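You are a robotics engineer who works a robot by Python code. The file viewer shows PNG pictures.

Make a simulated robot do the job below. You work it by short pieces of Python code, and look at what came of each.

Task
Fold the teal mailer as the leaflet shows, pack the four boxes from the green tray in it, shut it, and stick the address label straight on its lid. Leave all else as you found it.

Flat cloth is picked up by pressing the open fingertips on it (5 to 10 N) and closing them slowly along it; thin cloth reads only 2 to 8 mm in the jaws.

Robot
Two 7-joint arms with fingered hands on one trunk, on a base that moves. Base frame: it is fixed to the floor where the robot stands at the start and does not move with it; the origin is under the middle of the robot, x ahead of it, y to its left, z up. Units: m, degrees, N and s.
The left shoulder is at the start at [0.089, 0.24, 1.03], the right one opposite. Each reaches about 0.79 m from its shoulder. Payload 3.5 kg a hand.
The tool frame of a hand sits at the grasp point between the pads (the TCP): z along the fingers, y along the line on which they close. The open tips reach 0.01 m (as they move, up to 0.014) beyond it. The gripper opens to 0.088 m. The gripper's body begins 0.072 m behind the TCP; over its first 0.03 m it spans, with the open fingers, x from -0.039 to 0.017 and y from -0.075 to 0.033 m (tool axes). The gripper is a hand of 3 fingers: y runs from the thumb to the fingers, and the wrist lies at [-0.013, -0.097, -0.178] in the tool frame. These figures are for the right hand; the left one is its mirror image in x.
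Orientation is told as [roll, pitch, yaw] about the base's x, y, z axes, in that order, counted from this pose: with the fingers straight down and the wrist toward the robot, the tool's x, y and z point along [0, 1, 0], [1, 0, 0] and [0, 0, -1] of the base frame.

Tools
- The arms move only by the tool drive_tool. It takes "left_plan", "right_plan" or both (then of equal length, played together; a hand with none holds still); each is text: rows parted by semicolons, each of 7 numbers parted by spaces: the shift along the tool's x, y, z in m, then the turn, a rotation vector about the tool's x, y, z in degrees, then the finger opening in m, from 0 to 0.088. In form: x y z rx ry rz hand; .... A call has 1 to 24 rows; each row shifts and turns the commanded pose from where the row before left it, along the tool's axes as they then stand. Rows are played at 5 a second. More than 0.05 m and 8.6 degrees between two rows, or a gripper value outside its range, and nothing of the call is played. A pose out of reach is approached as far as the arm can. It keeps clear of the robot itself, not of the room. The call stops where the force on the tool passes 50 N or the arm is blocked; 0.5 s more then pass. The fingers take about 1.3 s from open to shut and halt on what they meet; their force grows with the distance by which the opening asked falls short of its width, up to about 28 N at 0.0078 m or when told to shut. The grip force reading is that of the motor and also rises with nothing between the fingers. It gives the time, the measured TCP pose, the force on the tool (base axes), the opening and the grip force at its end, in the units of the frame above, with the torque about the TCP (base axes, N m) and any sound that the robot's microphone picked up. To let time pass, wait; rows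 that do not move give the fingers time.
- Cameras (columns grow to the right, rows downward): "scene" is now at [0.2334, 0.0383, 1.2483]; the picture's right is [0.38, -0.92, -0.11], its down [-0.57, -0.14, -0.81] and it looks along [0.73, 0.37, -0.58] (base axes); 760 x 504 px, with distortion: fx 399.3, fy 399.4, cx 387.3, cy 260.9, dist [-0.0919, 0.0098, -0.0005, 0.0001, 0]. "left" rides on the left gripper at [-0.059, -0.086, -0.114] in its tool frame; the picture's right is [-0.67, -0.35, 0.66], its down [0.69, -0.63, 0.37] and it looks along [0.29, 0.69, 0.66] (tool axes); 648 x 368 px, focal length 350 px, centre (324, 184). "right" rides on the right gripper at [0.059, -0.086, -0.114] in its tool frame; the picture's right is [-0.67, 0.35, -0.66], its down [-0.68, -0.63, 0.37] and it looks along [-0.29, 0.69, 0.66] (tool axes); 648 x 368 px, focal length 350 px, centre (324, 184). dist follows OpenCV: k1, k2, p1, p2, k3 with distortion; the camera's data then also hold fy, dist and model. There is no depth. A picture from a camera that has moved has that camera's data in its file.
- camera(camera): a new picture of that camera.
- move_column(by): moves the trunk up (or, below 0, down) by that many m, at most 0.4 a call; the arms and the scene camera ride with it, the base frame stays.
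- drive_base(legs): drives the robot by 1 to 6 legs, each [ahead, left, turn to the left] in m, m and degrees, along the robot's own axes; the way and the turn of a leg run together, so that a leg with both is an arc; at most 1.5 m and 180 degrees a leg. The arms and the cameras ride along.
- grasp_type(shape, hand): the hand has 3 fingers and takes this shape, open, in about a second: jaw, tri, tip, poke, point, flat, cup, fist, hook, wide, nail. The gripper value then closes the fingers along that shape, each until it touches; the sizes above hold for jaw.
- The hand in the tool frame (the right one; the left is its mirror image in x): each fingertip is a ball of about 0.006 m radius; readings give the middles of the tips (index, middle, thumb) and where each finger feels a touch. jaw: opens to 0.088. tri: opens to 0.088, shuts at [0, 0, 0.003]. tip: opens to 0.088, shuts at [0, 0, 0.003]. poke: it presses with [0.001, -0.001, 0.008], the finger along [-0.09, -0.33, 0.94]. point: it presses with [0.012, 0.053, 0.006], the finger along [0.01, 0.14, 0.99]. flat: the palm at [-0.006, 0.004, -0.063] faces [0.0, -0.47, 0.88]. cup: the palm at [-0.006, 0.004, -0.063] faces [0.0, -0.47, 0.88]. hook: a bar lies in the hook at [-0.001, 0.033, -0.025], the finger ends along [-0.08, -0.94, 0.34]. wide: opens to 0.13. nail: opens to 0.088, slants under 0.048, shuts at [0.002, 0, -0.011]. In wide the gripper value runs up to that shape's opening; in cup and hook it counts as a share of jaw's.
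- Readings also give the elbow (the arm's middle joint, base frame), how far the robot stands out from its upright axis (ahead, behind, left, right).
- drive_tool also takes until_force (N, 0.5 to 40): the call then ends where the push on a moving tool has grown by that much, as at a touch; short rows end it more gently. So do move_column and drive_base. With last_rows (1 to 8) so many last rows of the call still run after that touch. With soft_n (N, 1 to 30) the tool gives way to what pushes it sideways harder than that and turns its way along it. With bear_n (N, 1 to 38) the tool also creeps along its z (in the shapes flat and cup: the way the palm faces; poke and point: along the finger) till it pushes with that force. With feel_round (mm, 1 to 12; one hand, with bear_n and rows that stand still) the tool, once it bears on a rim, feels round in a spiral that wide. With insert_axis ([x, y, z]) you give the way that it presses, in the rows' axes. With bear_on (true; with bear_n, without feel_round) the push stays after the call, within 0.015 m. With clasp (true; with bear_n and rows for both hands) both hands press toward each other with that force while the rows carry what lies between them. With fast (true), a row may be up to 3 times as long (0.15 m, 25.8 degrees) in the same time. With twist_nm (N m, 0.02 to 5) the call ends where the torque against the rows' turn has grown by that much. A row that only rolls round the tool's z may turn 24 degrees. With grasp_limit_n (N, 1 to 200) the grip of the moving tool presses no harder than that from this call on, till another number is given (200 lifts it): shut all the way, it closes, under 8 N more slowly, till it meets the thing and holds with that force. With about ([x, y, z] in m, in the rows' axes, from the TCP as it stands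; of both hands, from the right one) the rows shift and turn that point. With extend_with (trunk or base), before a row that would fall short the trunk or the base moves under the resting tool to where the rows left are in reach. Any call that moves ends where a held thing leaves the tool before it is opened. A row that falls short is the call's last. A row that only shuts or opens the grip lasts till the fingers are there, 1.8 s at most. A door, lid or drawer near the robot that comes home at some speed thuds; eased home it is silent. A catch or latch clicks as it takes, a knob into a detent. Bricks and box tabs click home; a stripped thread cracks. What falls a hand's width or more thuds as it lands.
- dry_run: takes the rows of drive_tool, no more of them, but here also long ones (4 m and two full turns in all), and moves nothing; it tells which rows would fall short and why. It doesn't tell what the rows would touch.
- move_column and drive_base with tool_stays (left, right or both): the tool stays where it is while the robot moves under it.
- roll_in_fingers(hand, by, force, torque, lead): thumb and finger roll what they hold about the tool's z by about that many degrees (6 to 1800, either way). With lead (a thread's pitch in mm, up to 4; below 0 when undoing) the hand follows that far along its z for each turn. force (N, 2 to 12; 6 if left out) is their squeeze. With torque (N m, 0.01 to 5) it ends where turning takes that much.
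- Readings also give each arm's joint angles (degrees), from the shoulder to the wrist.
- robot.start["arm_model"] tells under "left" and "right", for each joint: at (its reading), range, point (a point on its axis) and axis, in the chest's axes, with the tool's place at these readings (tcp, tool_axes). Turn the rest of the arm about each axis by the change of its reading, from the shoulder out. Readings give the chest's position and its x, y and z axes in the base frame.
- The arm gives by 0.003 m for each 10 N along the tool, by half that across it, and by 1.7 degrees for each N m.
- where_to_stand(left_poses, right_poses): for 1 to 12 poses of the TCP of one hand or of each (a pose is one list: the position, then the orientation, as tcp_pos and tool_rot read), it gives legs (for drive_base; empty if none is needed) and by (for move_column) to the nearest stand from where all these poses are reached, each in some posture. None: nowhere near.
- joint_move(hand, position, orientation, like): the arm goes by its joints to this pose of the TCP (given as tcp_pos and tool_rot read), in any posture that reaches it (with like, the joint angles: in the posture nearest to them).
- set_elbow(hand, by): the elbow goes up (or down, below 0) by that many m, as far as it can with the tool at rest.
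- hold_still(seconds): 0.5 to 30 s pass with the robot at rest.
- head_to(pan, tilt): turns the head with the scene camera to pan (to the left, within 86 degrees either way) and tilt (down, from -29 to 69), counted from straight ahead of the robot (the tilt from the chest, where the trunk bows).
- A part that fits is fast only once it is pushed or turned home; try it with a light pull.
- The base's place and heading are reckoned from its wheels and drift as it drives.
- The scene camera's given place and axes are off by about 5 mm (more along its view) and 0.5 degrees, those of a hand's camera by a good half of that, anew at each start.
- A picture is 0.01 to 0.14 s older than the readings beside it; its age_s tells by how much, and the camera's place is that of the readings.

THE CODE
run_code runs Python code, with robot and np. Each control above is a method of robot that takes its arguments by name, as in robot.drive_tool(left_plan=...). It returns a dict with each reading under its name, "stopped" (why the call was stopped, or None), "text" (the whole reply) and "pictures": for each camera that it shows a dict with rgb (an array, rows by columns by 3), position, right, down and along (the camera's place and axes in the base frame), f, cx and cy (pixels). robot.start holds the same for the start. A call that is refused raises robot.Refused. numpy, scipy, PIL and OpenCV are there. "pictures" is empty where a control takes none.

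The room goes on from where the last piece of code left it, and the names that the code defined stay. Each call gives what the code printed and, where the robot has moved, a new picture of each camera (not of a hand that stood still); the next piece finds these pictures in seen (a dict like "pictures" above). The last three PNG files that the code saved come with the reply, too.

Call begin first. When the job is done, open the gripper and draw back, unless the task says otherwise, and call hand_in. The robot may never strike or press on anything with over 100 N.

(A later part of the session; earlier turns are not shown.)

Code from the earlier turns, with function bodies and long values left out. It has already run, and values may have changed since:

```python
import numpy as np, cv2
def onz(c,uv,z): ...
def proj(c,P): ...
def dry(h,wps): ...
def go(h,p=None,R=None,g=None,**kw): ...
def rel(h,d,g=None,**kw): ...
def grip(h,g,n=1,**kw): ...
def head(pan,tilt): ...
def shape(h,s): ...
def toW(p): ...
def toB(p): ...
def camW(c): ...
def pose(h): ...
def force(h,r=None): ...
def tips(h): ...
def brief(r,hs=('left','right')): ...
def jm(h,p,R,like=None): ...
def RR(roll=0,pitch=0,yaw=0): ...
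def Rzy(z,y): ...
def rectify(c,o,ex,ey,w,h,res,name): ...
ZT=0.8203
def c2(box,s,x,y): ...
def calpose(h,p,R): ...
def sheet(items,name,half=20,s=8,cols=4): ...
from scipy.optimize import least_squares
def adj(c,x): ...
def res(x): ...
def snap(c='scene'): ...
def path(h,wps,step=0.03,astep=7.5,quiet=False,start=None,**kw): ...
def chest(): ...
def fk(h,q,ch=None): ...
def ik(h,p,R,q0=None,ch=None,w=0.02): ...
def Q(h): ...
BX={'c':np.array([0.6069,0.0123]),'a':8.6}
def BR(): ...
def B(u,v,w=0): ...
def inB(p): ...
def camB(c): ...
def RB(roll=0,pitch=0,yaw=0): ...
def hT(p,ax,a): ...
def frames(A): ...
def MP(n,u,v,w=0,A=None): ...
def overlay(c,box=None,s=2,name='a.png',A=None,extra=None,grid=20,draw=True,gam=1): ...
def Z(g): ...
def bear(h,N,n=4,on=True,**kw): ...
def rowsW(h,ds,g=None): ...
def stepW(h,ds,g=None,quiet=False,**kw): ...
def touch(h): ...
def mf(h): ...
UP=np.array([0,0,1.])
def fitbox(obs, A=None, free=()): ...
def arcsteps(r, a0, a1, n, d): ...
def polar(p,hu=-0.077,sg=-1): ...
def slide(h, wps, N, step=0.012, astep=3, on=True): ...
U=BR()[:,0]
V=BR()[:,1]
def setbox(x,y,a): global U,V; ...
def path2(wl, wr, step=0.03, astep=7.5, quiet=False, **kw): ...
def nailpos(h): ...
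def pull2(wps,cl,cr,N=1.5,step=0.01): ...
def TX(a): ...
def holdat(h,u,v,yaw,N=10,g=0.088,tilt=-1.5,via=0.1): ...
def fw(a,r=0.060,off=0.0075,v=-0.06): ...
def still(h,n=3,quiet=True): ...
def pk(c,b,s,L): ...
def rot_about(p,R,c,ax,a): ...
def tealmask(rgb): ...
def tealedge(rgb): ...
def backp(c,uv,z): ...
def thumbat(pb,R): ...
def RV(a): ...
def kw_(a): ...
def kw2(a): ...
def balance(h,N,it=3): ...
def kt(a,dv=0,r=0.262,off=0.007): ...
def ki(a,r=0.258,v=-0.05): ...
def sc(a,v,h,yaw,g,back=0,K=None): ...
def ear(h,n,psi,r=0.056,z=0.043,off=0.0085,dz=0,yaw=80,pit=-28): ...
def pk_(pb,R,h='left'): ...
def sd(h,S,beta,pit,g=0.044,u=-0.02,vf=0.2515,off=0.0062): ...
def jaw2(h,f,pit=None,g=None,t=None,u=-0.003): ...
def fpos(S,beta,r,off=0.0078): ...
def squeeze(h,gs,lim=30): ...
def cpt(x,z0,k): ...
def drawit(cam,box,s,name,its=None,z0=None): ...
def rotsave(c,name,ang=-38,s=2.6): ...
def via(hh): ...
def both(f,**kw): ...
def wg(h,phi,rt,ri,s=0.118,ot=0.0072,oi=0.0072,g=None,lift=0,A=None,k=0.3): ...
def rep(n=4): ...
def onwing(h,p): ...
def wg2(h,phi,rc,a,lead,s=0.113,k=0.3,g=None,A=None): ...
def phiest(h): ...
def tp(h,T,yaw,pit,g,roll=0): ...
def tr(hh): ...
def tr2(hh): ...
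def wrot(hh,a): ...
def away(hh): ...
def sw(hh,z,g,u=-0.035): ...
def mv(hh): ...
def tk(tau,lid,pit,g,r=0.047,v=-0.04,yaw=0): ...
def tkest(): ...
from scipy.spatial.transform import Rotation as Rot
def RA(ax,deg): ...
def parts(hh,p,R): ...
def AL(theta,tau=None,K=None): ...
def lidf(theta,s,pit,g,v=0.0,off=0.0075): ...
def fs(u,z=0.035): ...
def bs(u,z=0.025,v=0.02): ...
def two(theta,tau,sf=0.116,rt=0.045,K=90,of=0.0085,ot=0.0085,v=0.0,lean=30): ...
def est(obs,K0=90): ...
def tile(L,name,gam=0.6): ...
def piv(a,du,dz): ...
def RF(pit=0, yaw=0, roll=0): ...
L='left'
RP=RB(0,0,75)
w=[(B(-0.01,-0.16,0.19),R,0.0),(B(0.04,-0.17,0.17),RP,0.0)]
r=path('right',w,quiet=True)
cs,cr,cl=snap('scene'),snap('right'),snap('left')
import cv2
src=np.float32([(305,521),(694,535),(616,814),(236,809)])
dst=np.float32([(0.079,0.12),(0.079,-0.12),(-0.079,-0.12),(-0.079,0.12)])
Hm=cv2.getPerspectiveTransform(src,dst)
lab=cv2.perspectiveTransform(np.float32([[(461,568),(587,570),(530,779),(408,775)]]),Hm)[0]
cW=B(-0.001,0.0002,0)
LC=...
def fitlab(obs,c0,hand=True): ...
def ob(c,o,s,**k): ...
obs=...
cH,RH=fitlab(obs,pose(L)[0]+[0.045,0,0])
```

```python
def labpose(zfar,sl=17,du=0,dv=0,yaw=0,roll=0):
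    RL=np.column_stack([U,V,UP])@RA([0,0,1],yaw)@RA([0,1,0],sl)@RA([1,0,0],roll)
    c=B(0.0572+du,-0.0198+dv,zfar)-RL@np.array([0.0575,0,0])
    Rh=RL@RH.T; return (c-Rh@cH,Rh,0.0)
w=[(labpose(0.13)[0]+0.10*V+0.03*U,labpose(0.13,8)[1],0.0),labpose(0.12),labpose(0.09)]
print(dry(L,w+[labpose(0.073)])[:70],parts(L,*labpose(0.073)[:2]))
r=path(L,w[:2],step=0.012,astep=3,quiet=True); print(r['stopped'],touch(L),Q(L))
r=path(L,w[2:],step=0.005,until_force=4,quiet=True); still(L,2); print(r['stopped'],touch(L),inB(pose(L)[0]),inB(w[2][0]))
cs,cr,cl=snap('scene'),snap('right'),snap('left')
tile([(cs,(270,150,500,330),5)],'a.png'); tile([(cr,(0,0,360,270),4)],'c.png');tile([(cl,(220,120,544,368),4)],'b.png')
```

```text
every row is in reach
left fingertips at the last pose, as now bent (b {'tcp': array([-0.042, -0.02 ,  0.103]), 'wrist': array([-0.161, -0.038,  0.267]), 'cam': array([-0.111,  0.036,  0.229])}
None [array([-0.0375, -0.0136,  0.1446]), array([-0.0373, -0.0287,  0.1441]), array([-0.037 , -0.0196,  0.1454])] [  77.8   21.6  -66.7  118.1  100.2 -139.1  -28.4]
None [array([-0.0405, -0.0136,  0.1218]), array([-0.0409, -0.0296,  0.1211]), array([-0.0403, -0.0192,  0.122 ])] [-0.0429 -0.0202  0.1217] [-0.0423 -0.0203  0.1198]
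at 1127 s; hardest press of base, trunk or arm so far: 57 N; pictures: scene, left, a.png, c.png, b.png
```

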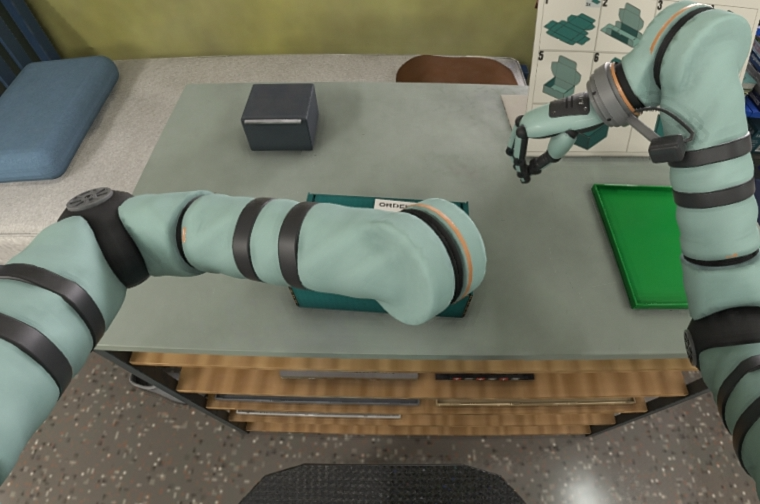

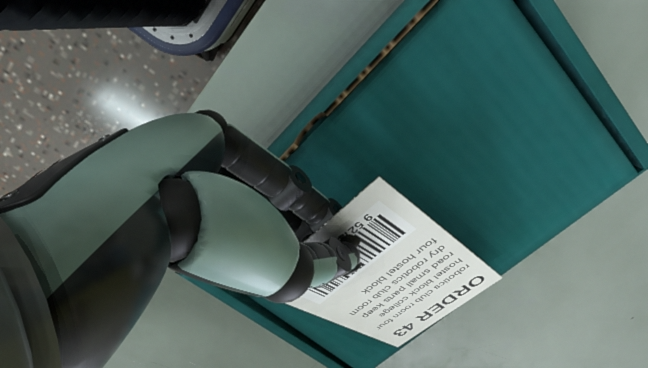

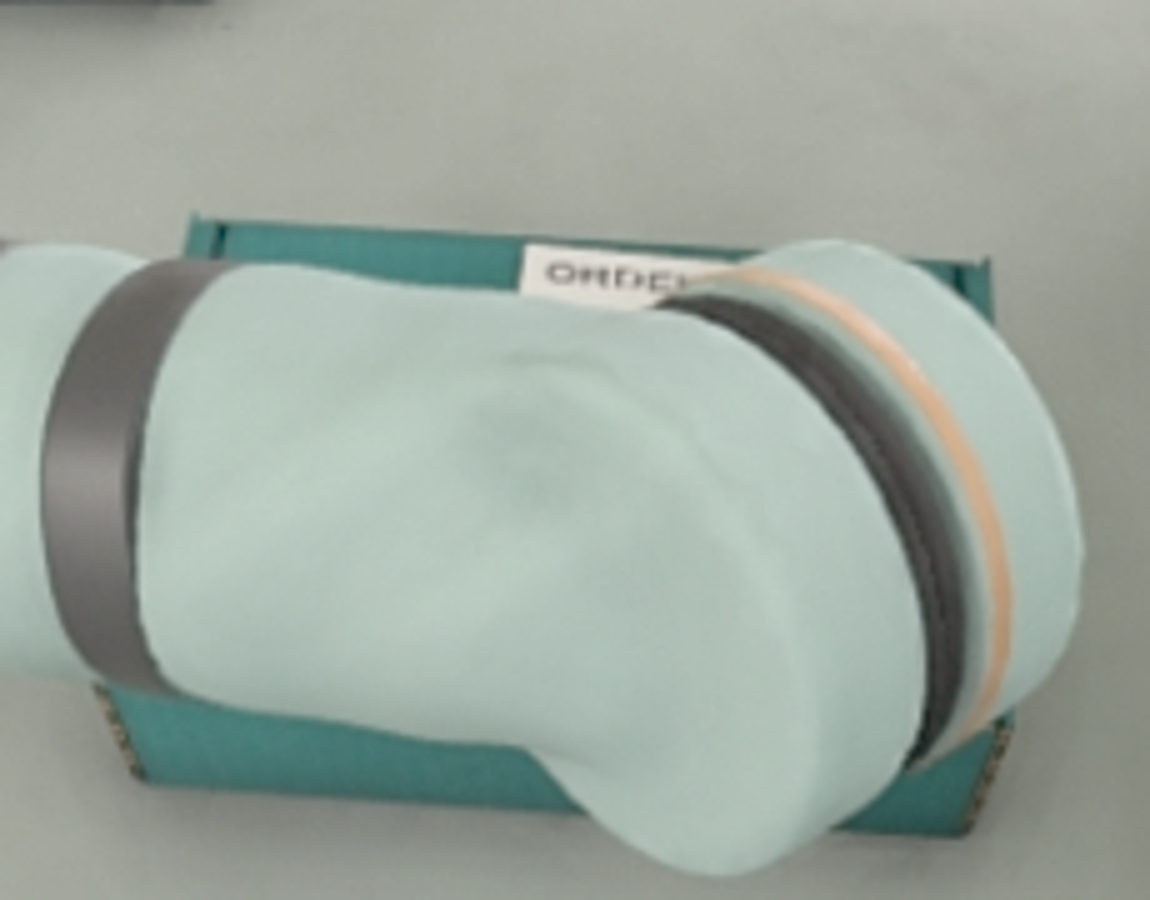

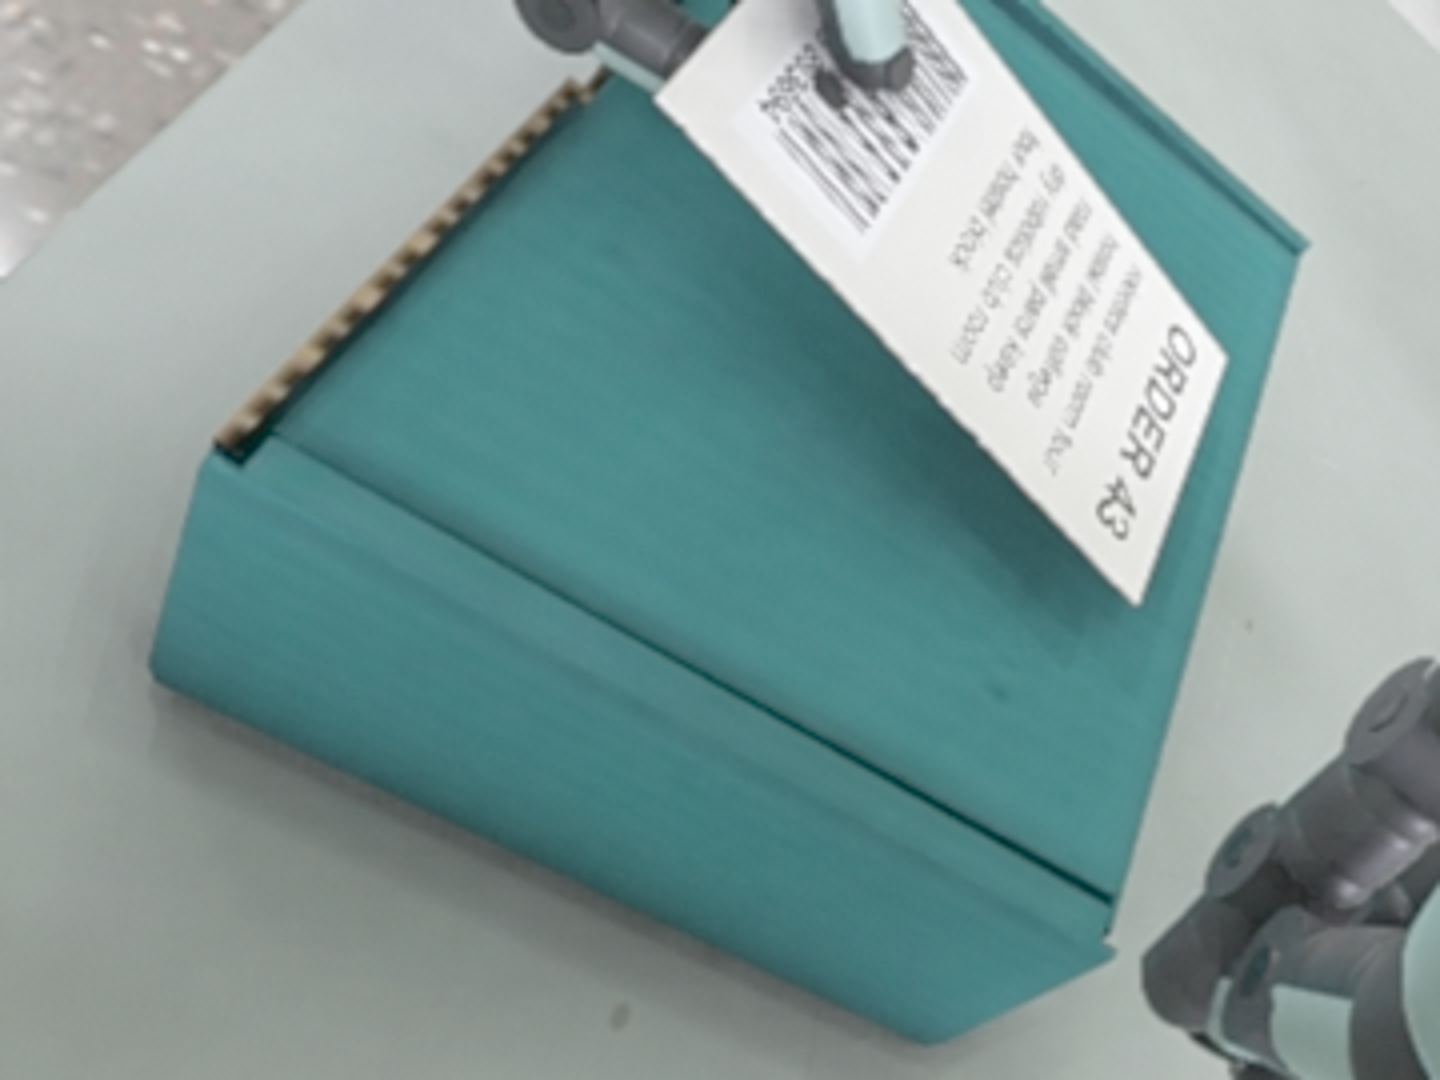

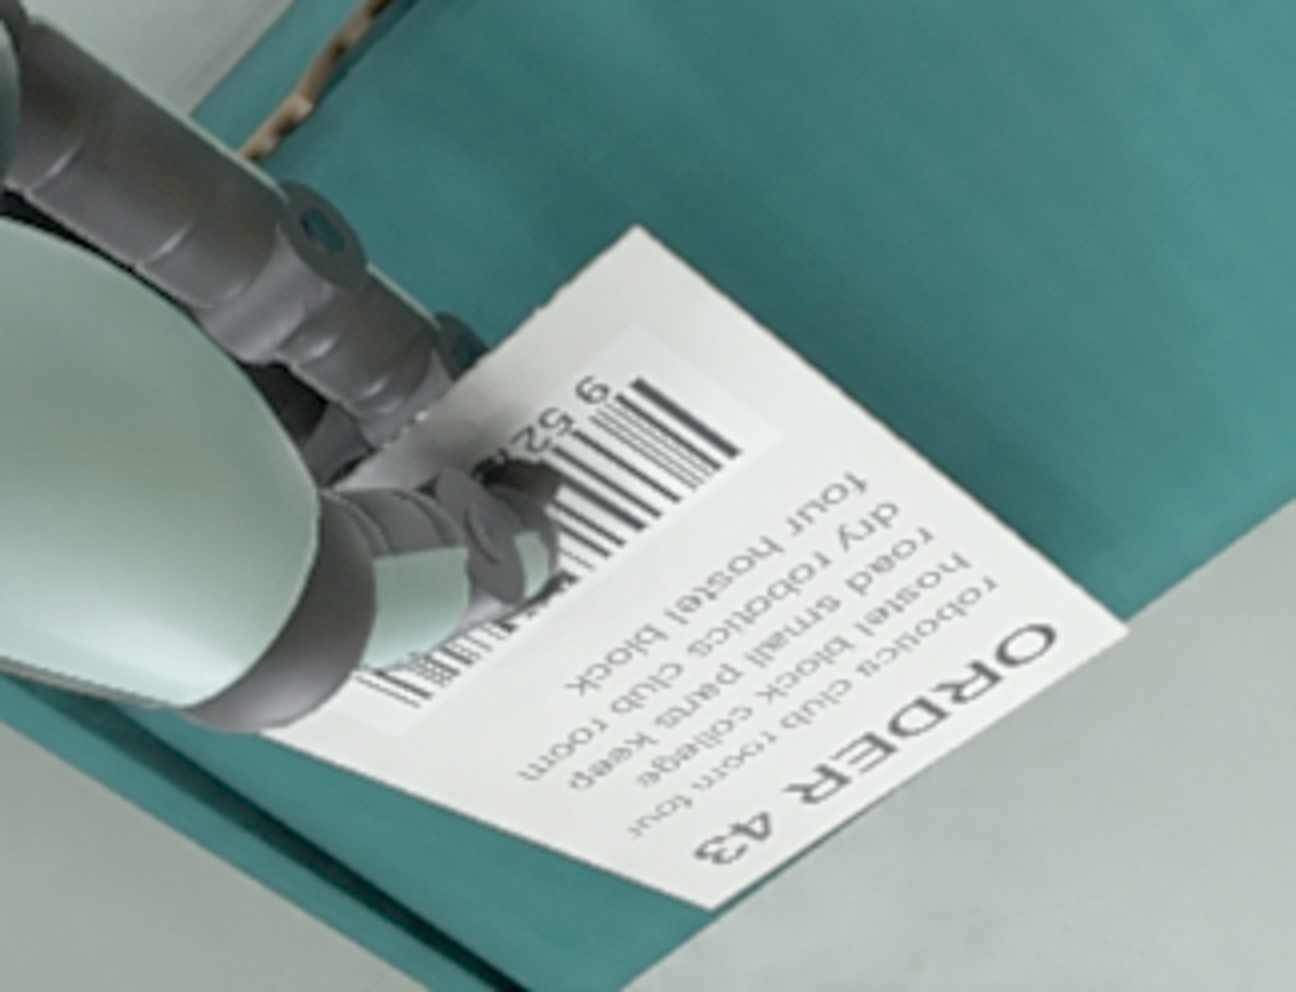

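```python
obs=ob(cs,(270,150),5,fl=(526,244))+ob(cr,(0,0),4,fl=(1229,359),fr=(1138,606),nr=(654,97))+ob(cl,(220,120),4,nl=(637,224),fl=(1129,632),fr=(711,911))
cH1,RH1=fitlab(obs,B(0,-0.02,0.1)); print(cH1,RH1.round(3))
# box edges in the left camera
for nm,xy in [('back',(1296,498)),('back',(617,990)),('gapR',(175,722)),('gapR',(520,985))]:
    print(nm,inB(onz(cl,c2((220,120),4,*xy),ZT+0.072)).round(4))
for nm,xy in [('gapR',(660,655)),('gapR',(1110,900)),('back',(1110,920)),('back',(1298,260))]:
    print('r',nm,inB(onz(cr,c2((0,0),4,*xy),ZT+0.072)).round(4))
print(inB(onz(cl,(519,2),ZT+0.072)),inB(onz(cl,(641,170),ZT+0.072)))
```

```text
centre B [-0.0006 -0.0222  0.1115] roll,pitch,yaw (box) [ 2.54 15.76  0.17] res [-0.3 -1.6 -0.5  0.2  0.3  0.8 -0.2 -0.4 -0.1  0.   0.4 -0.5 -0.3  0. ]
{'nl': [-0.0556, 0.0161, 0.1288], 'nr': [-0.0563, -0.0608, 0.1255], 'fr': [0.0544, -0.0605, 0.0943], 'fl': [0.0551, 0.0164, 0.0975]}
[ 0.0035 -0.0089  0.0425] [[ 0.032 -0.998  0.052]
 [-0.167 -0.057 -0.984]
 [ 0.985  0.023 -0.168]]
back [0.0812 0.0459 0.072 ]
back [ 0.0801 -0.0989  0.072 ]
gapR [-0.0209 -0.1028  0.072 ]
gapR [ 0.0654 -0.1095  0.072 ]
r gapR [-0.0134 -0.1082  0.072 ]
r gapR [ 0.0768 -0.1069  0.072 ]
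r back [ 0.078  -0.1108  0.072 ]
r back [0.0791 0.1118 0.072 ]
[-0.0457  0.1103  0.072 ] [0.0796 0.112  0.072 ]
at 1127 s; hardest press of base, trunk or arm so far: 57 N; pictures: none, as the robot has not moved
```

```python
cH=0.75*cH1+0.25*cH; RH=Rot.from_matrix([RH1,RH1,RH1,RH]).mean().as_matrix()
r=path(L,[labpose(0.088,16),labpose(0.079,16)],step=0.003,astep=1,until_force=3,quiet=True); still(L,2); print(r['stopped'],touch(L),inB(pose(L)[0]),inB(labpose(0.079,16)[0]),mf(L))
cs,cr,cl=snap('scene'),snap('right'),snap('left')
tile([(cs,(270,150,500,330),5)],'a.png'); tile([(cr,(0,0,360,270),4)],'c.png');tile([(cl,(220,120,544,368),4)],'b.png')
```

```text
None [array([-0.0398, -0.0131,  0.1033]), array([-0.0389, -0.0271,  0.1035]), array([-0.0403, -0.0183,  0.1036])] [-0.0423 -0.0193  0.1038] [-0.041  -0.0183  0.1056] [ 0.64 -0.23  0.25]
at 1129 s; hardest press of base, trunk or arm so far: 57 N; pictures: scene, left, a.png, c.png, b.png
```

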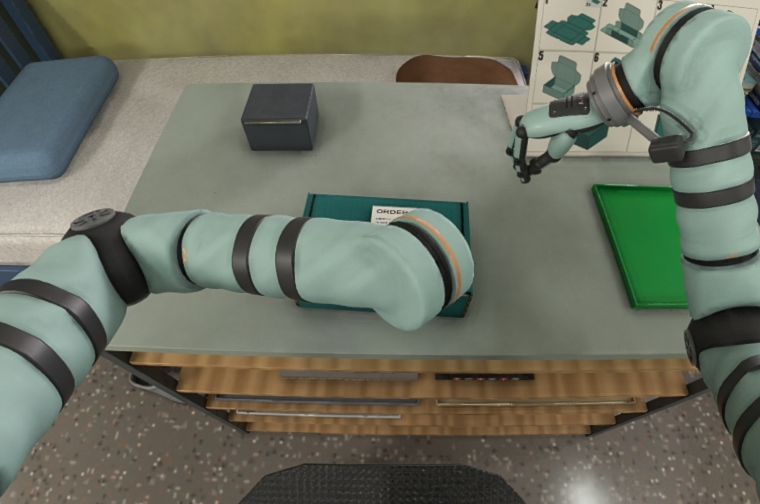

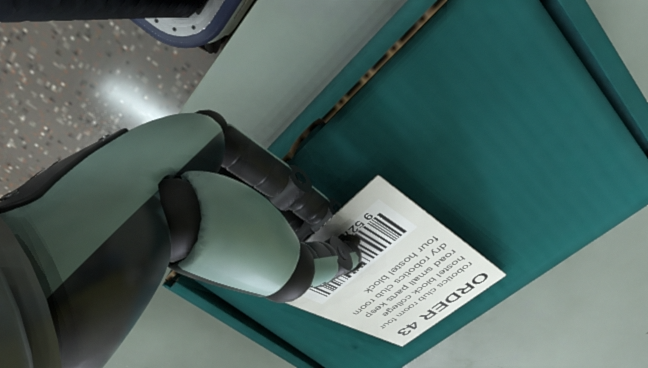

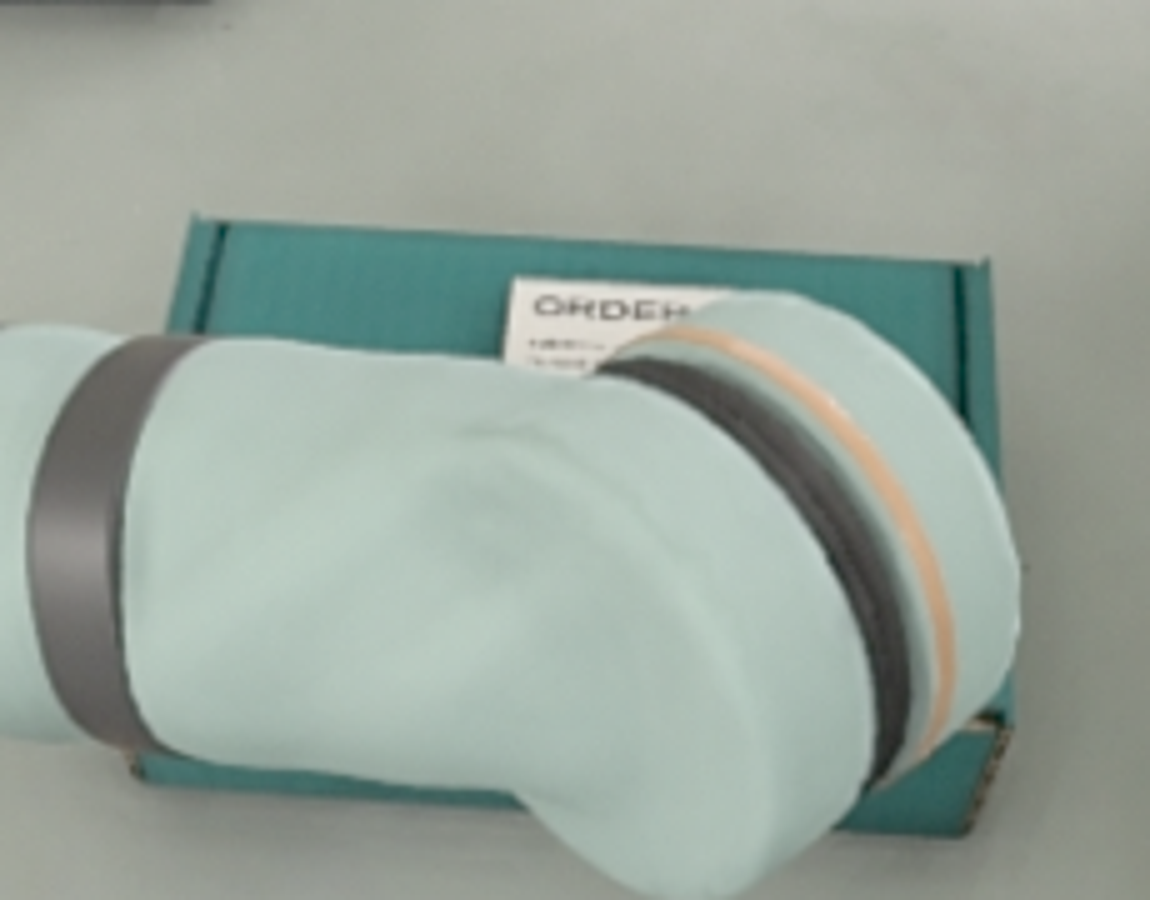

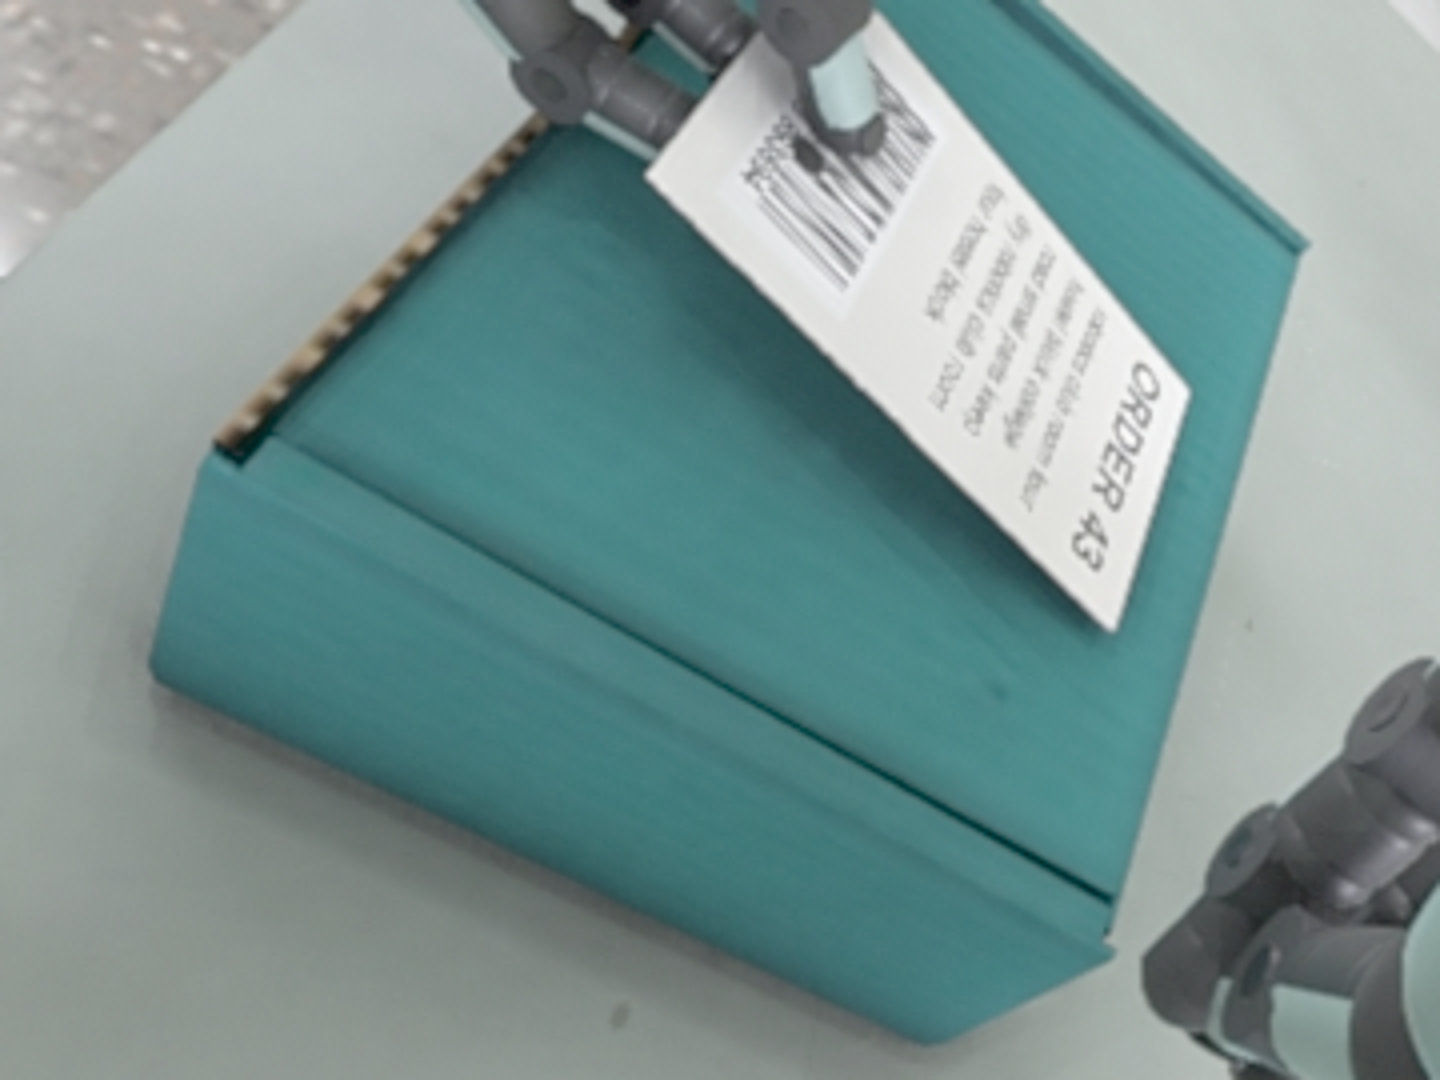

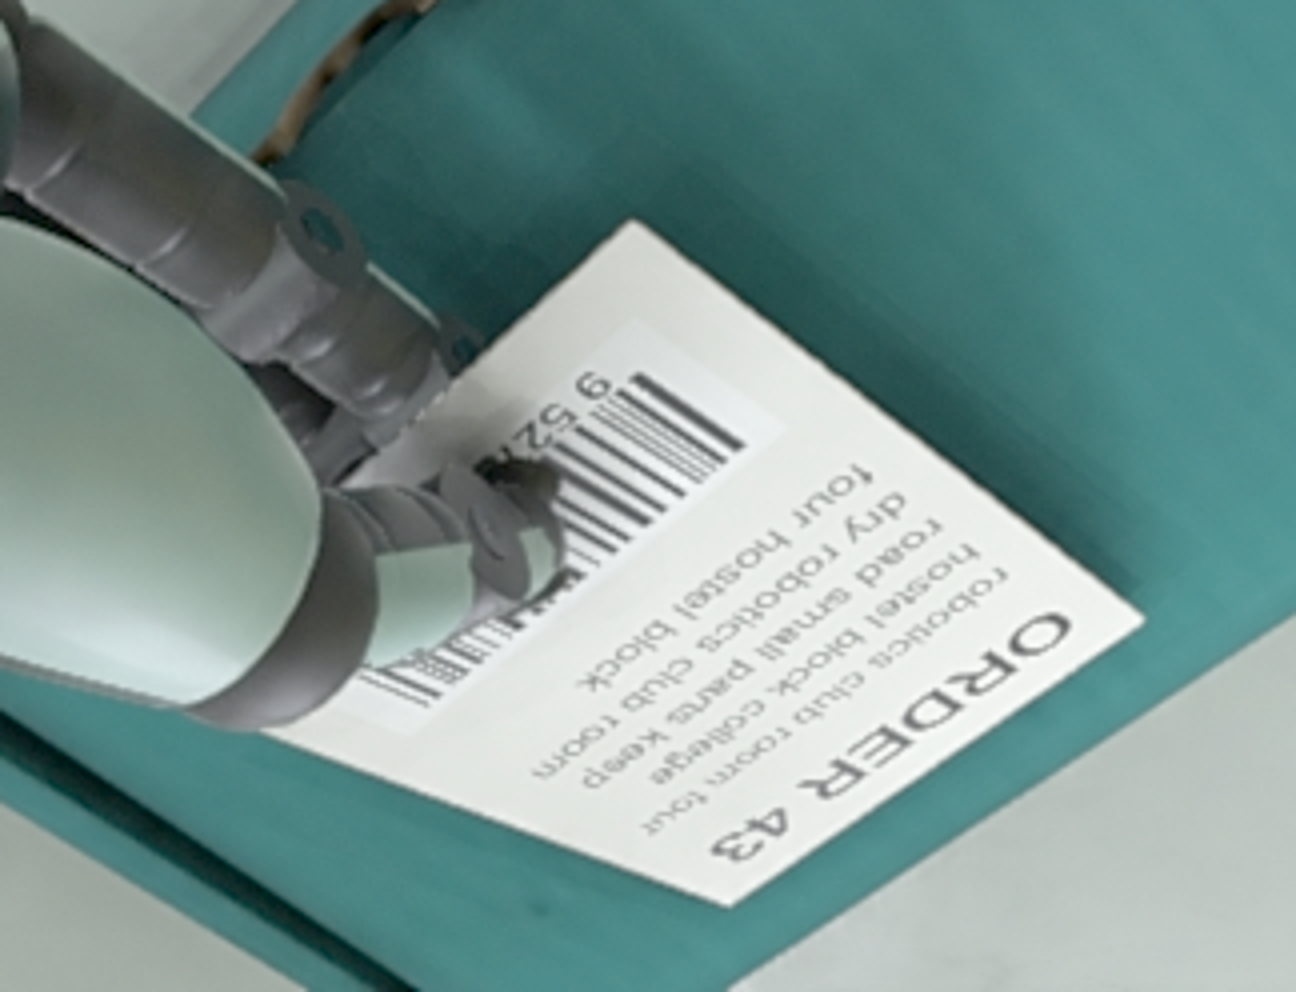

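```python
obs=ob(cs,(270,150),5,fl=(514,278))+ob(cr,(0,0),4,fl=(1192,389),fr=(1114,634),nr=(644,175))+ob(cl,(220,120),4,nl=(632,218),fl=(1145,621),fr=(730,908))
cH2,RH2=fitlab(obs,B(0,-0.02,0.1)); print(cH2,RH2.round(3))
print('only right');_=fitlab(obs[1:4]+obs[:1],B(0,-0.02,0.09))
for nm,xy in [('back',(1296,616)),('back',(727,990)),('gapR',(0,718)),('gapR',(405,990))]:
    print(nm,inB(onz(cl,c2((220,120),4,*xy),ZT+0.072)).round(4))
```

```text
centre B [ 0.0018 -0.0173  0.0937] roll,pitch,yaw (box) [ 1.07 15.35  1.32] res [-1.6 -0.9 -0.9  0.7 -0.3 -0.2  0.2  0.1 -0.1  0.   0.5  0.  -0.6  0.3]
{'nl': [-0.0544, 0.0199, 0.1096], 'nr': [-0.053, -0.0571, 0.1082], 'fr': [0.0579, -0.0545, 0.0778], 'fl': [0.0565, 0.0224, 0.0791]}
[-0.0006 -0.0098  0.0442] [[ 0.008 -0.999  0.05 ]
 [-0.174 -0.051 -0.983]
 [ 0.985 -0.001 -0.174]]
only right
centre B [ 0.0014 -0.0196  0.096 ] roll,pitch,yaw (box) [ 1.37 15.95  1.97] res [-0.8  0.   0.1  0.3 -0.1 -0.1 -0.5 -1.2]
{'nl': [-0.055, 0.017, 0.1127], 'nr': [-0.0528, -0.06, 0.1109], 'fr': [0.0577, -0.0562, 0.0793], 'fl': [0.0555, 0.0208, 0.0811]}
back [0.0797 0.037  0.072 ]
back [ 0.0788 -0.0708  0.072 ]
gapR [-0.0456 -0.1038  0.072 ]
gapR [ 0.0387 -0.1067  0.072 ]
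at 1129 s; hardest press of base, trunk or arm so far: 57 N; pictures: none, as the robot has not moved
```

```python
cH,RH=cH2,RH2
r=path(L,[labpose(0.078,16),labpose(0.0722,16)],step=0.002,astep=0.6,until_force=3,quiet=True); still(L,2); print(r['stopped'],touch(L),inB(pose(L)[0]),inB(labpose(0.0722,16)[0]),mf(L))
print([l for l in r['text'].split('\n') if 'sound' in l.lower()])
cs,cr,cl=snap('scene'),snap('right'),snap('left')
tile([(cs,(270,150,500,330),5)],'a.png'); tile([(cr,(0,0,360,270),4)],'c.png');tile([(cl,(220,120,544,368),4)],'b.png')
```

```text
None [array([-0.0374, -0.0148,  0.0991]), array([-0.0371, -0.0284,  0.1   ]), array([-0.038 , -0.0197,  0.1   ])] [-0.0402 -0.0206  0.1002] [-0.0421 -0.0208  0.0987] [-0.04 -0.25  0.04]
[]
at 1131 s; hardest press of base, trunk or arm so far: 57 N; pictures: scene, left, a.png, c.png, b.png
```

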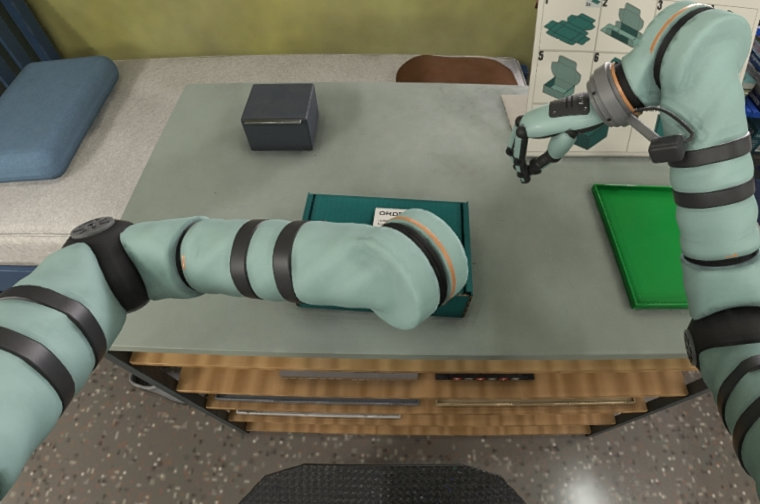

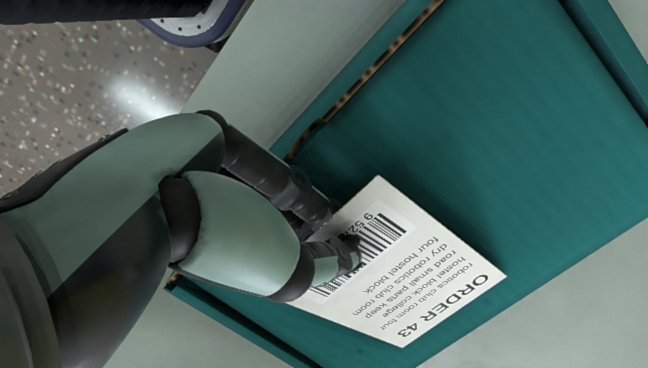

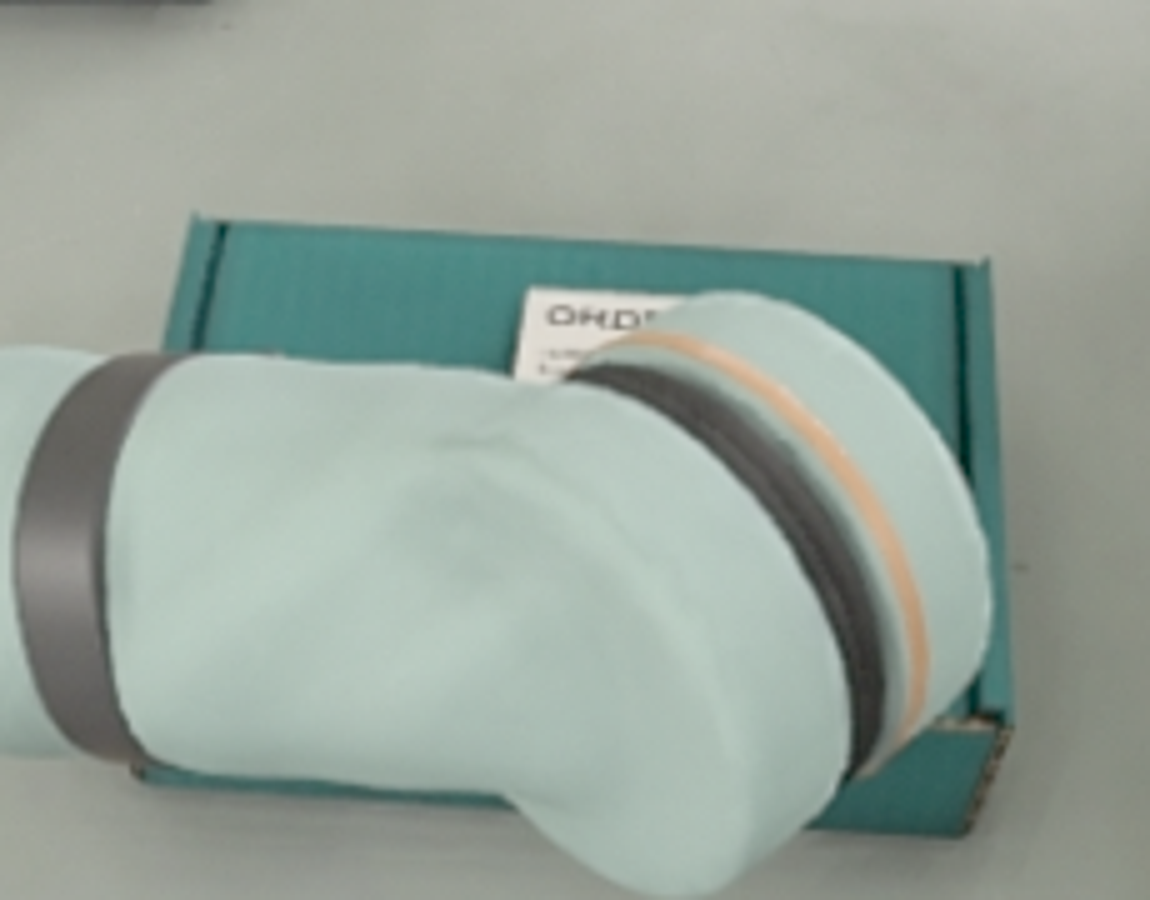

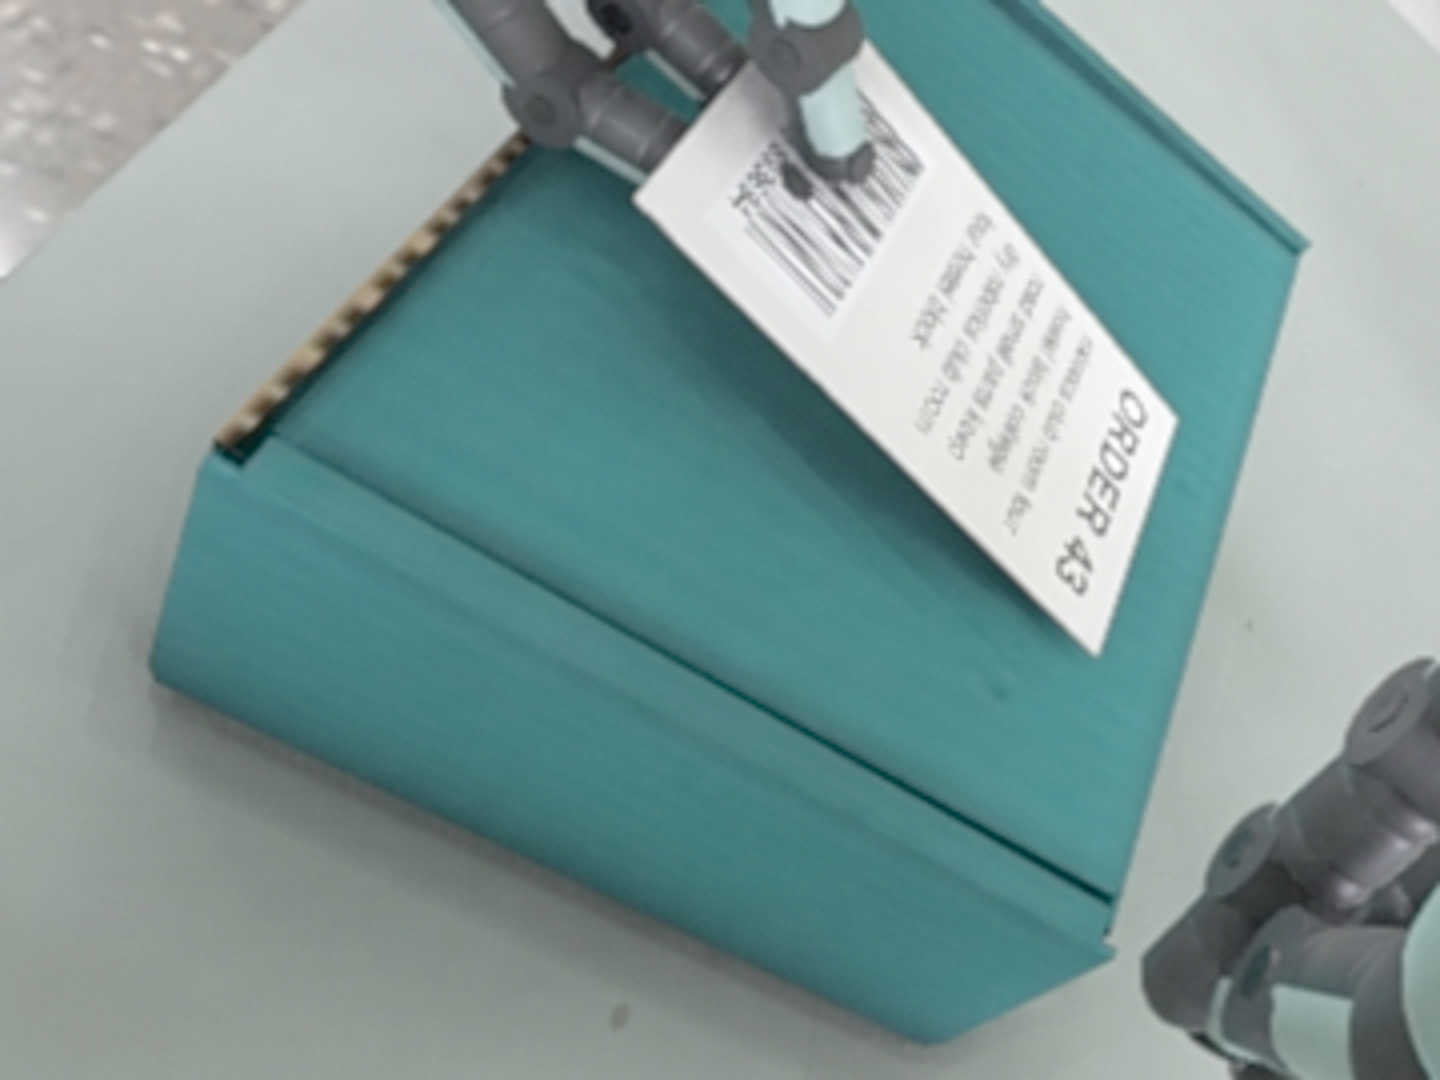

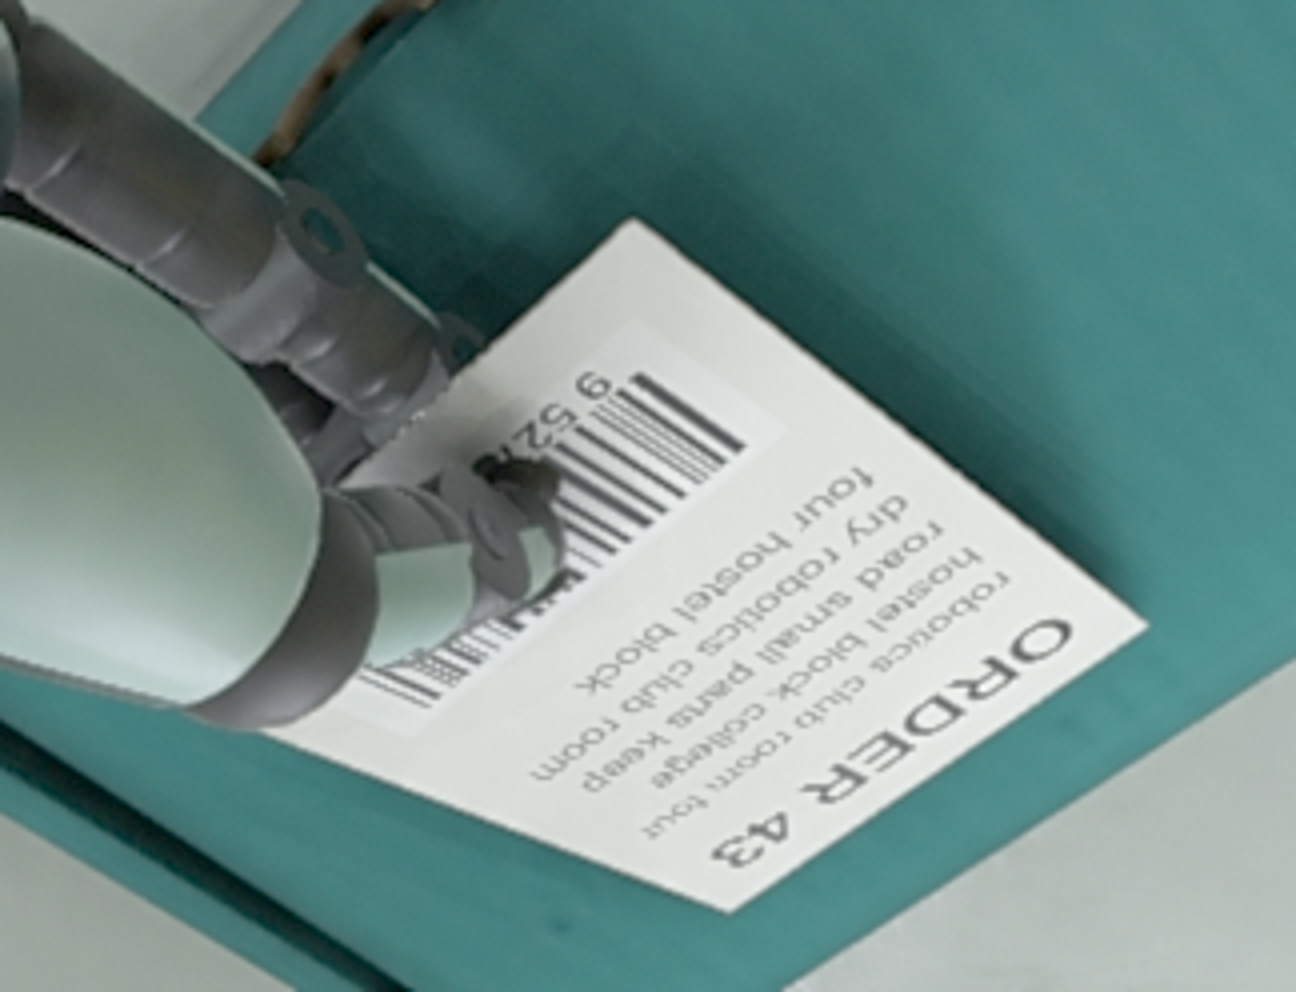

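```python
obs=ob(cs,(270,150),5,fl=(528,288))+ob(cr,(0,0),4,fl=(1179,419),fr=(1097,658),nr=(633,201))+ob(cl,(220,120),4,nl=(633,217),fl=(1149,625),fr=(730,914))
cH3,RH3=fitlab(obs,B(0,-0.02,0.1))
def ang(c,o,s,a,b,z=0.073):
    A_=inB(onz(c,c2(o,s,*a),ZT+z)); B_=inB(onz(c,c2(o,s,*b),ZT+z)); d=B_-A_
    return A_.round(4),B_.round(4),round(float(np.degrees(np.arctan(d[0]/-d[1]))),2) if abs(d[1])>abs(d[0]) else round(float(np.degrees(np.arctan(d[1]/d[0]))),2)
print('L label',ang(cl,(220,120),4,(1149,625),(730,914)),'back',ang(cl,(220,120),4,(1296,660),(783,990)))
print('R label',ang(cr,(0,0),4,(1179,419),(1097,658)),'back',ang(cr,(0,0),4,(1298,260),(1110,920)))
```

```text
centre B [ 0.0023 -0.021   0.0886] roll,pitch,yaw (box) [-0.4  15.63 -0.01] res [-0.7 -0.4 -1.8  0.7 -0.7  0.5 -1.  -0.3  0.2  0.3  0.8 -0.1  0.7  0.7]
{'nl': [-0.0531, 0.0175, 0.1038], 'nr': [-0.053, -0.0595, 0.1043], 'fr': [0.0577, -0.0596, 0.0734], 'fl': [0.0576, 0.0174, 0.0728]}
L label (array([0.0572, 0.0171, 0.073 ]), array([ 0.0573, -0.0597,  0.073 ]), 0.1) back (array([0.0777, 0.0275, 0.073 ]), array([ 0.0768, -0.0656,  0.073 ]), -0.57)
R label (array([0.0591, 0.0199, 0.073 ]), array([ 0.0584, -0.0583,  0.073 ]), -0.53) back (array([0.0786, 0.11  , 0.073 ]), array([ 0.0775, -0.1114,  0.073 ]), -0.28)
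at 1131 s; hardest press of base, trunk or arm so far: 57 N; pictures: none, as the robot has not moved
```

```python
h='right'
w=[(B(0.05,-0.06,0.14),RP,0.0),(B(0.047,-0.022,0.10),RP,0.0)]
print(dry(h,w+[(B(0.047,-0.022,0.08),RP,0.0)])[:60])
r=path(h,w,step=0.012,quiet=True); still(h,2); print(r['stopped'],[inB(t).round(4) for t in tips(h)])
r=path(h,[(B(0.047,-0.022,0.079),RP,0.0)],step=0.001,until_force=2.5,quiet=True); still(h,3); print(r['stopped']); rep()
print([inB(t).round(4) for t in tips(h)])
cs,cr,cl=snap('scene'),snap('right'),snap('left')
tile([(cr,(0,0,648,368),2)],'c.png');tile([(cl,(220,120,544,368),4)],'b.png')
```

```text
every row is in reach
right fingertips at the last pose, as 
None [array([ 0.0431, -0.0203,  0.0978]), array([ 0.058 , -0.0235,  0.0977]), array([ 0.0515, -0.0197,  0.1004])]
t=1138.7 stop=stopped in row 14 (right hand): the force on the tool changed by as much as was asked; the commanded pose now lies on the row's line, as far along as the tool got
 R p=[0.5622 0.0663 0.9071] rot=[-0.2  0.2 72.1] F=[0.5 0.9 2.2] T=[ 0.01  0.05 -0.01] gap=0.0001 gf=28.7
  left_touch: [[-0.0062, -0.001, 0.0034], [0.0102, -0.0011, 0.0015], [-0.0007, -0.0021, 0.0022]]
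  right joints allow a turn about the tool's z of: [70.0, -110.0]
  hardest press of base, trunk or arm so far: 57 N
  stops so far: 1
  stopped in row 14 (right hand): the force on the tool changed by as much as was asked; the commanded pose now lies on the row's line, as far along as the tool got
stopped in row 14 (right hand): the force on the tool changed by as much as was asked; the commanded pose now lies on the row's line, as far along as the tool got
left F [-0.22 -0.07 -0.41] gap 0.0 0.0 gf 9.7 tips [[-0.0393, -0.0127, 0.0956], [-0.0369, -0.0183, 0.1038]] touch [[-0.0376, -0.0134, 0.0989], [-0.0388, -0.0292, 0.1], [-0.0382, -0.0181, 0.0998]]
right F [ 0.17 -0.1   1.26] gap 0.0001 0.0 gf 28.3 tips [[0.0422, -0.0211, 0.0847], [0.0506, -0.02, 0.0859]] touch []
[array([ 0.0422, -0.0211,  0.0847]), array([ 0.0571, -0.0245,  0.0846]), array([ 0.0506, -0.02  ,  0.0859])]
at 1140 s; hardest press of base, trunk or arm so far: 57 N; pictures: scene, right, c.png, b.png
```

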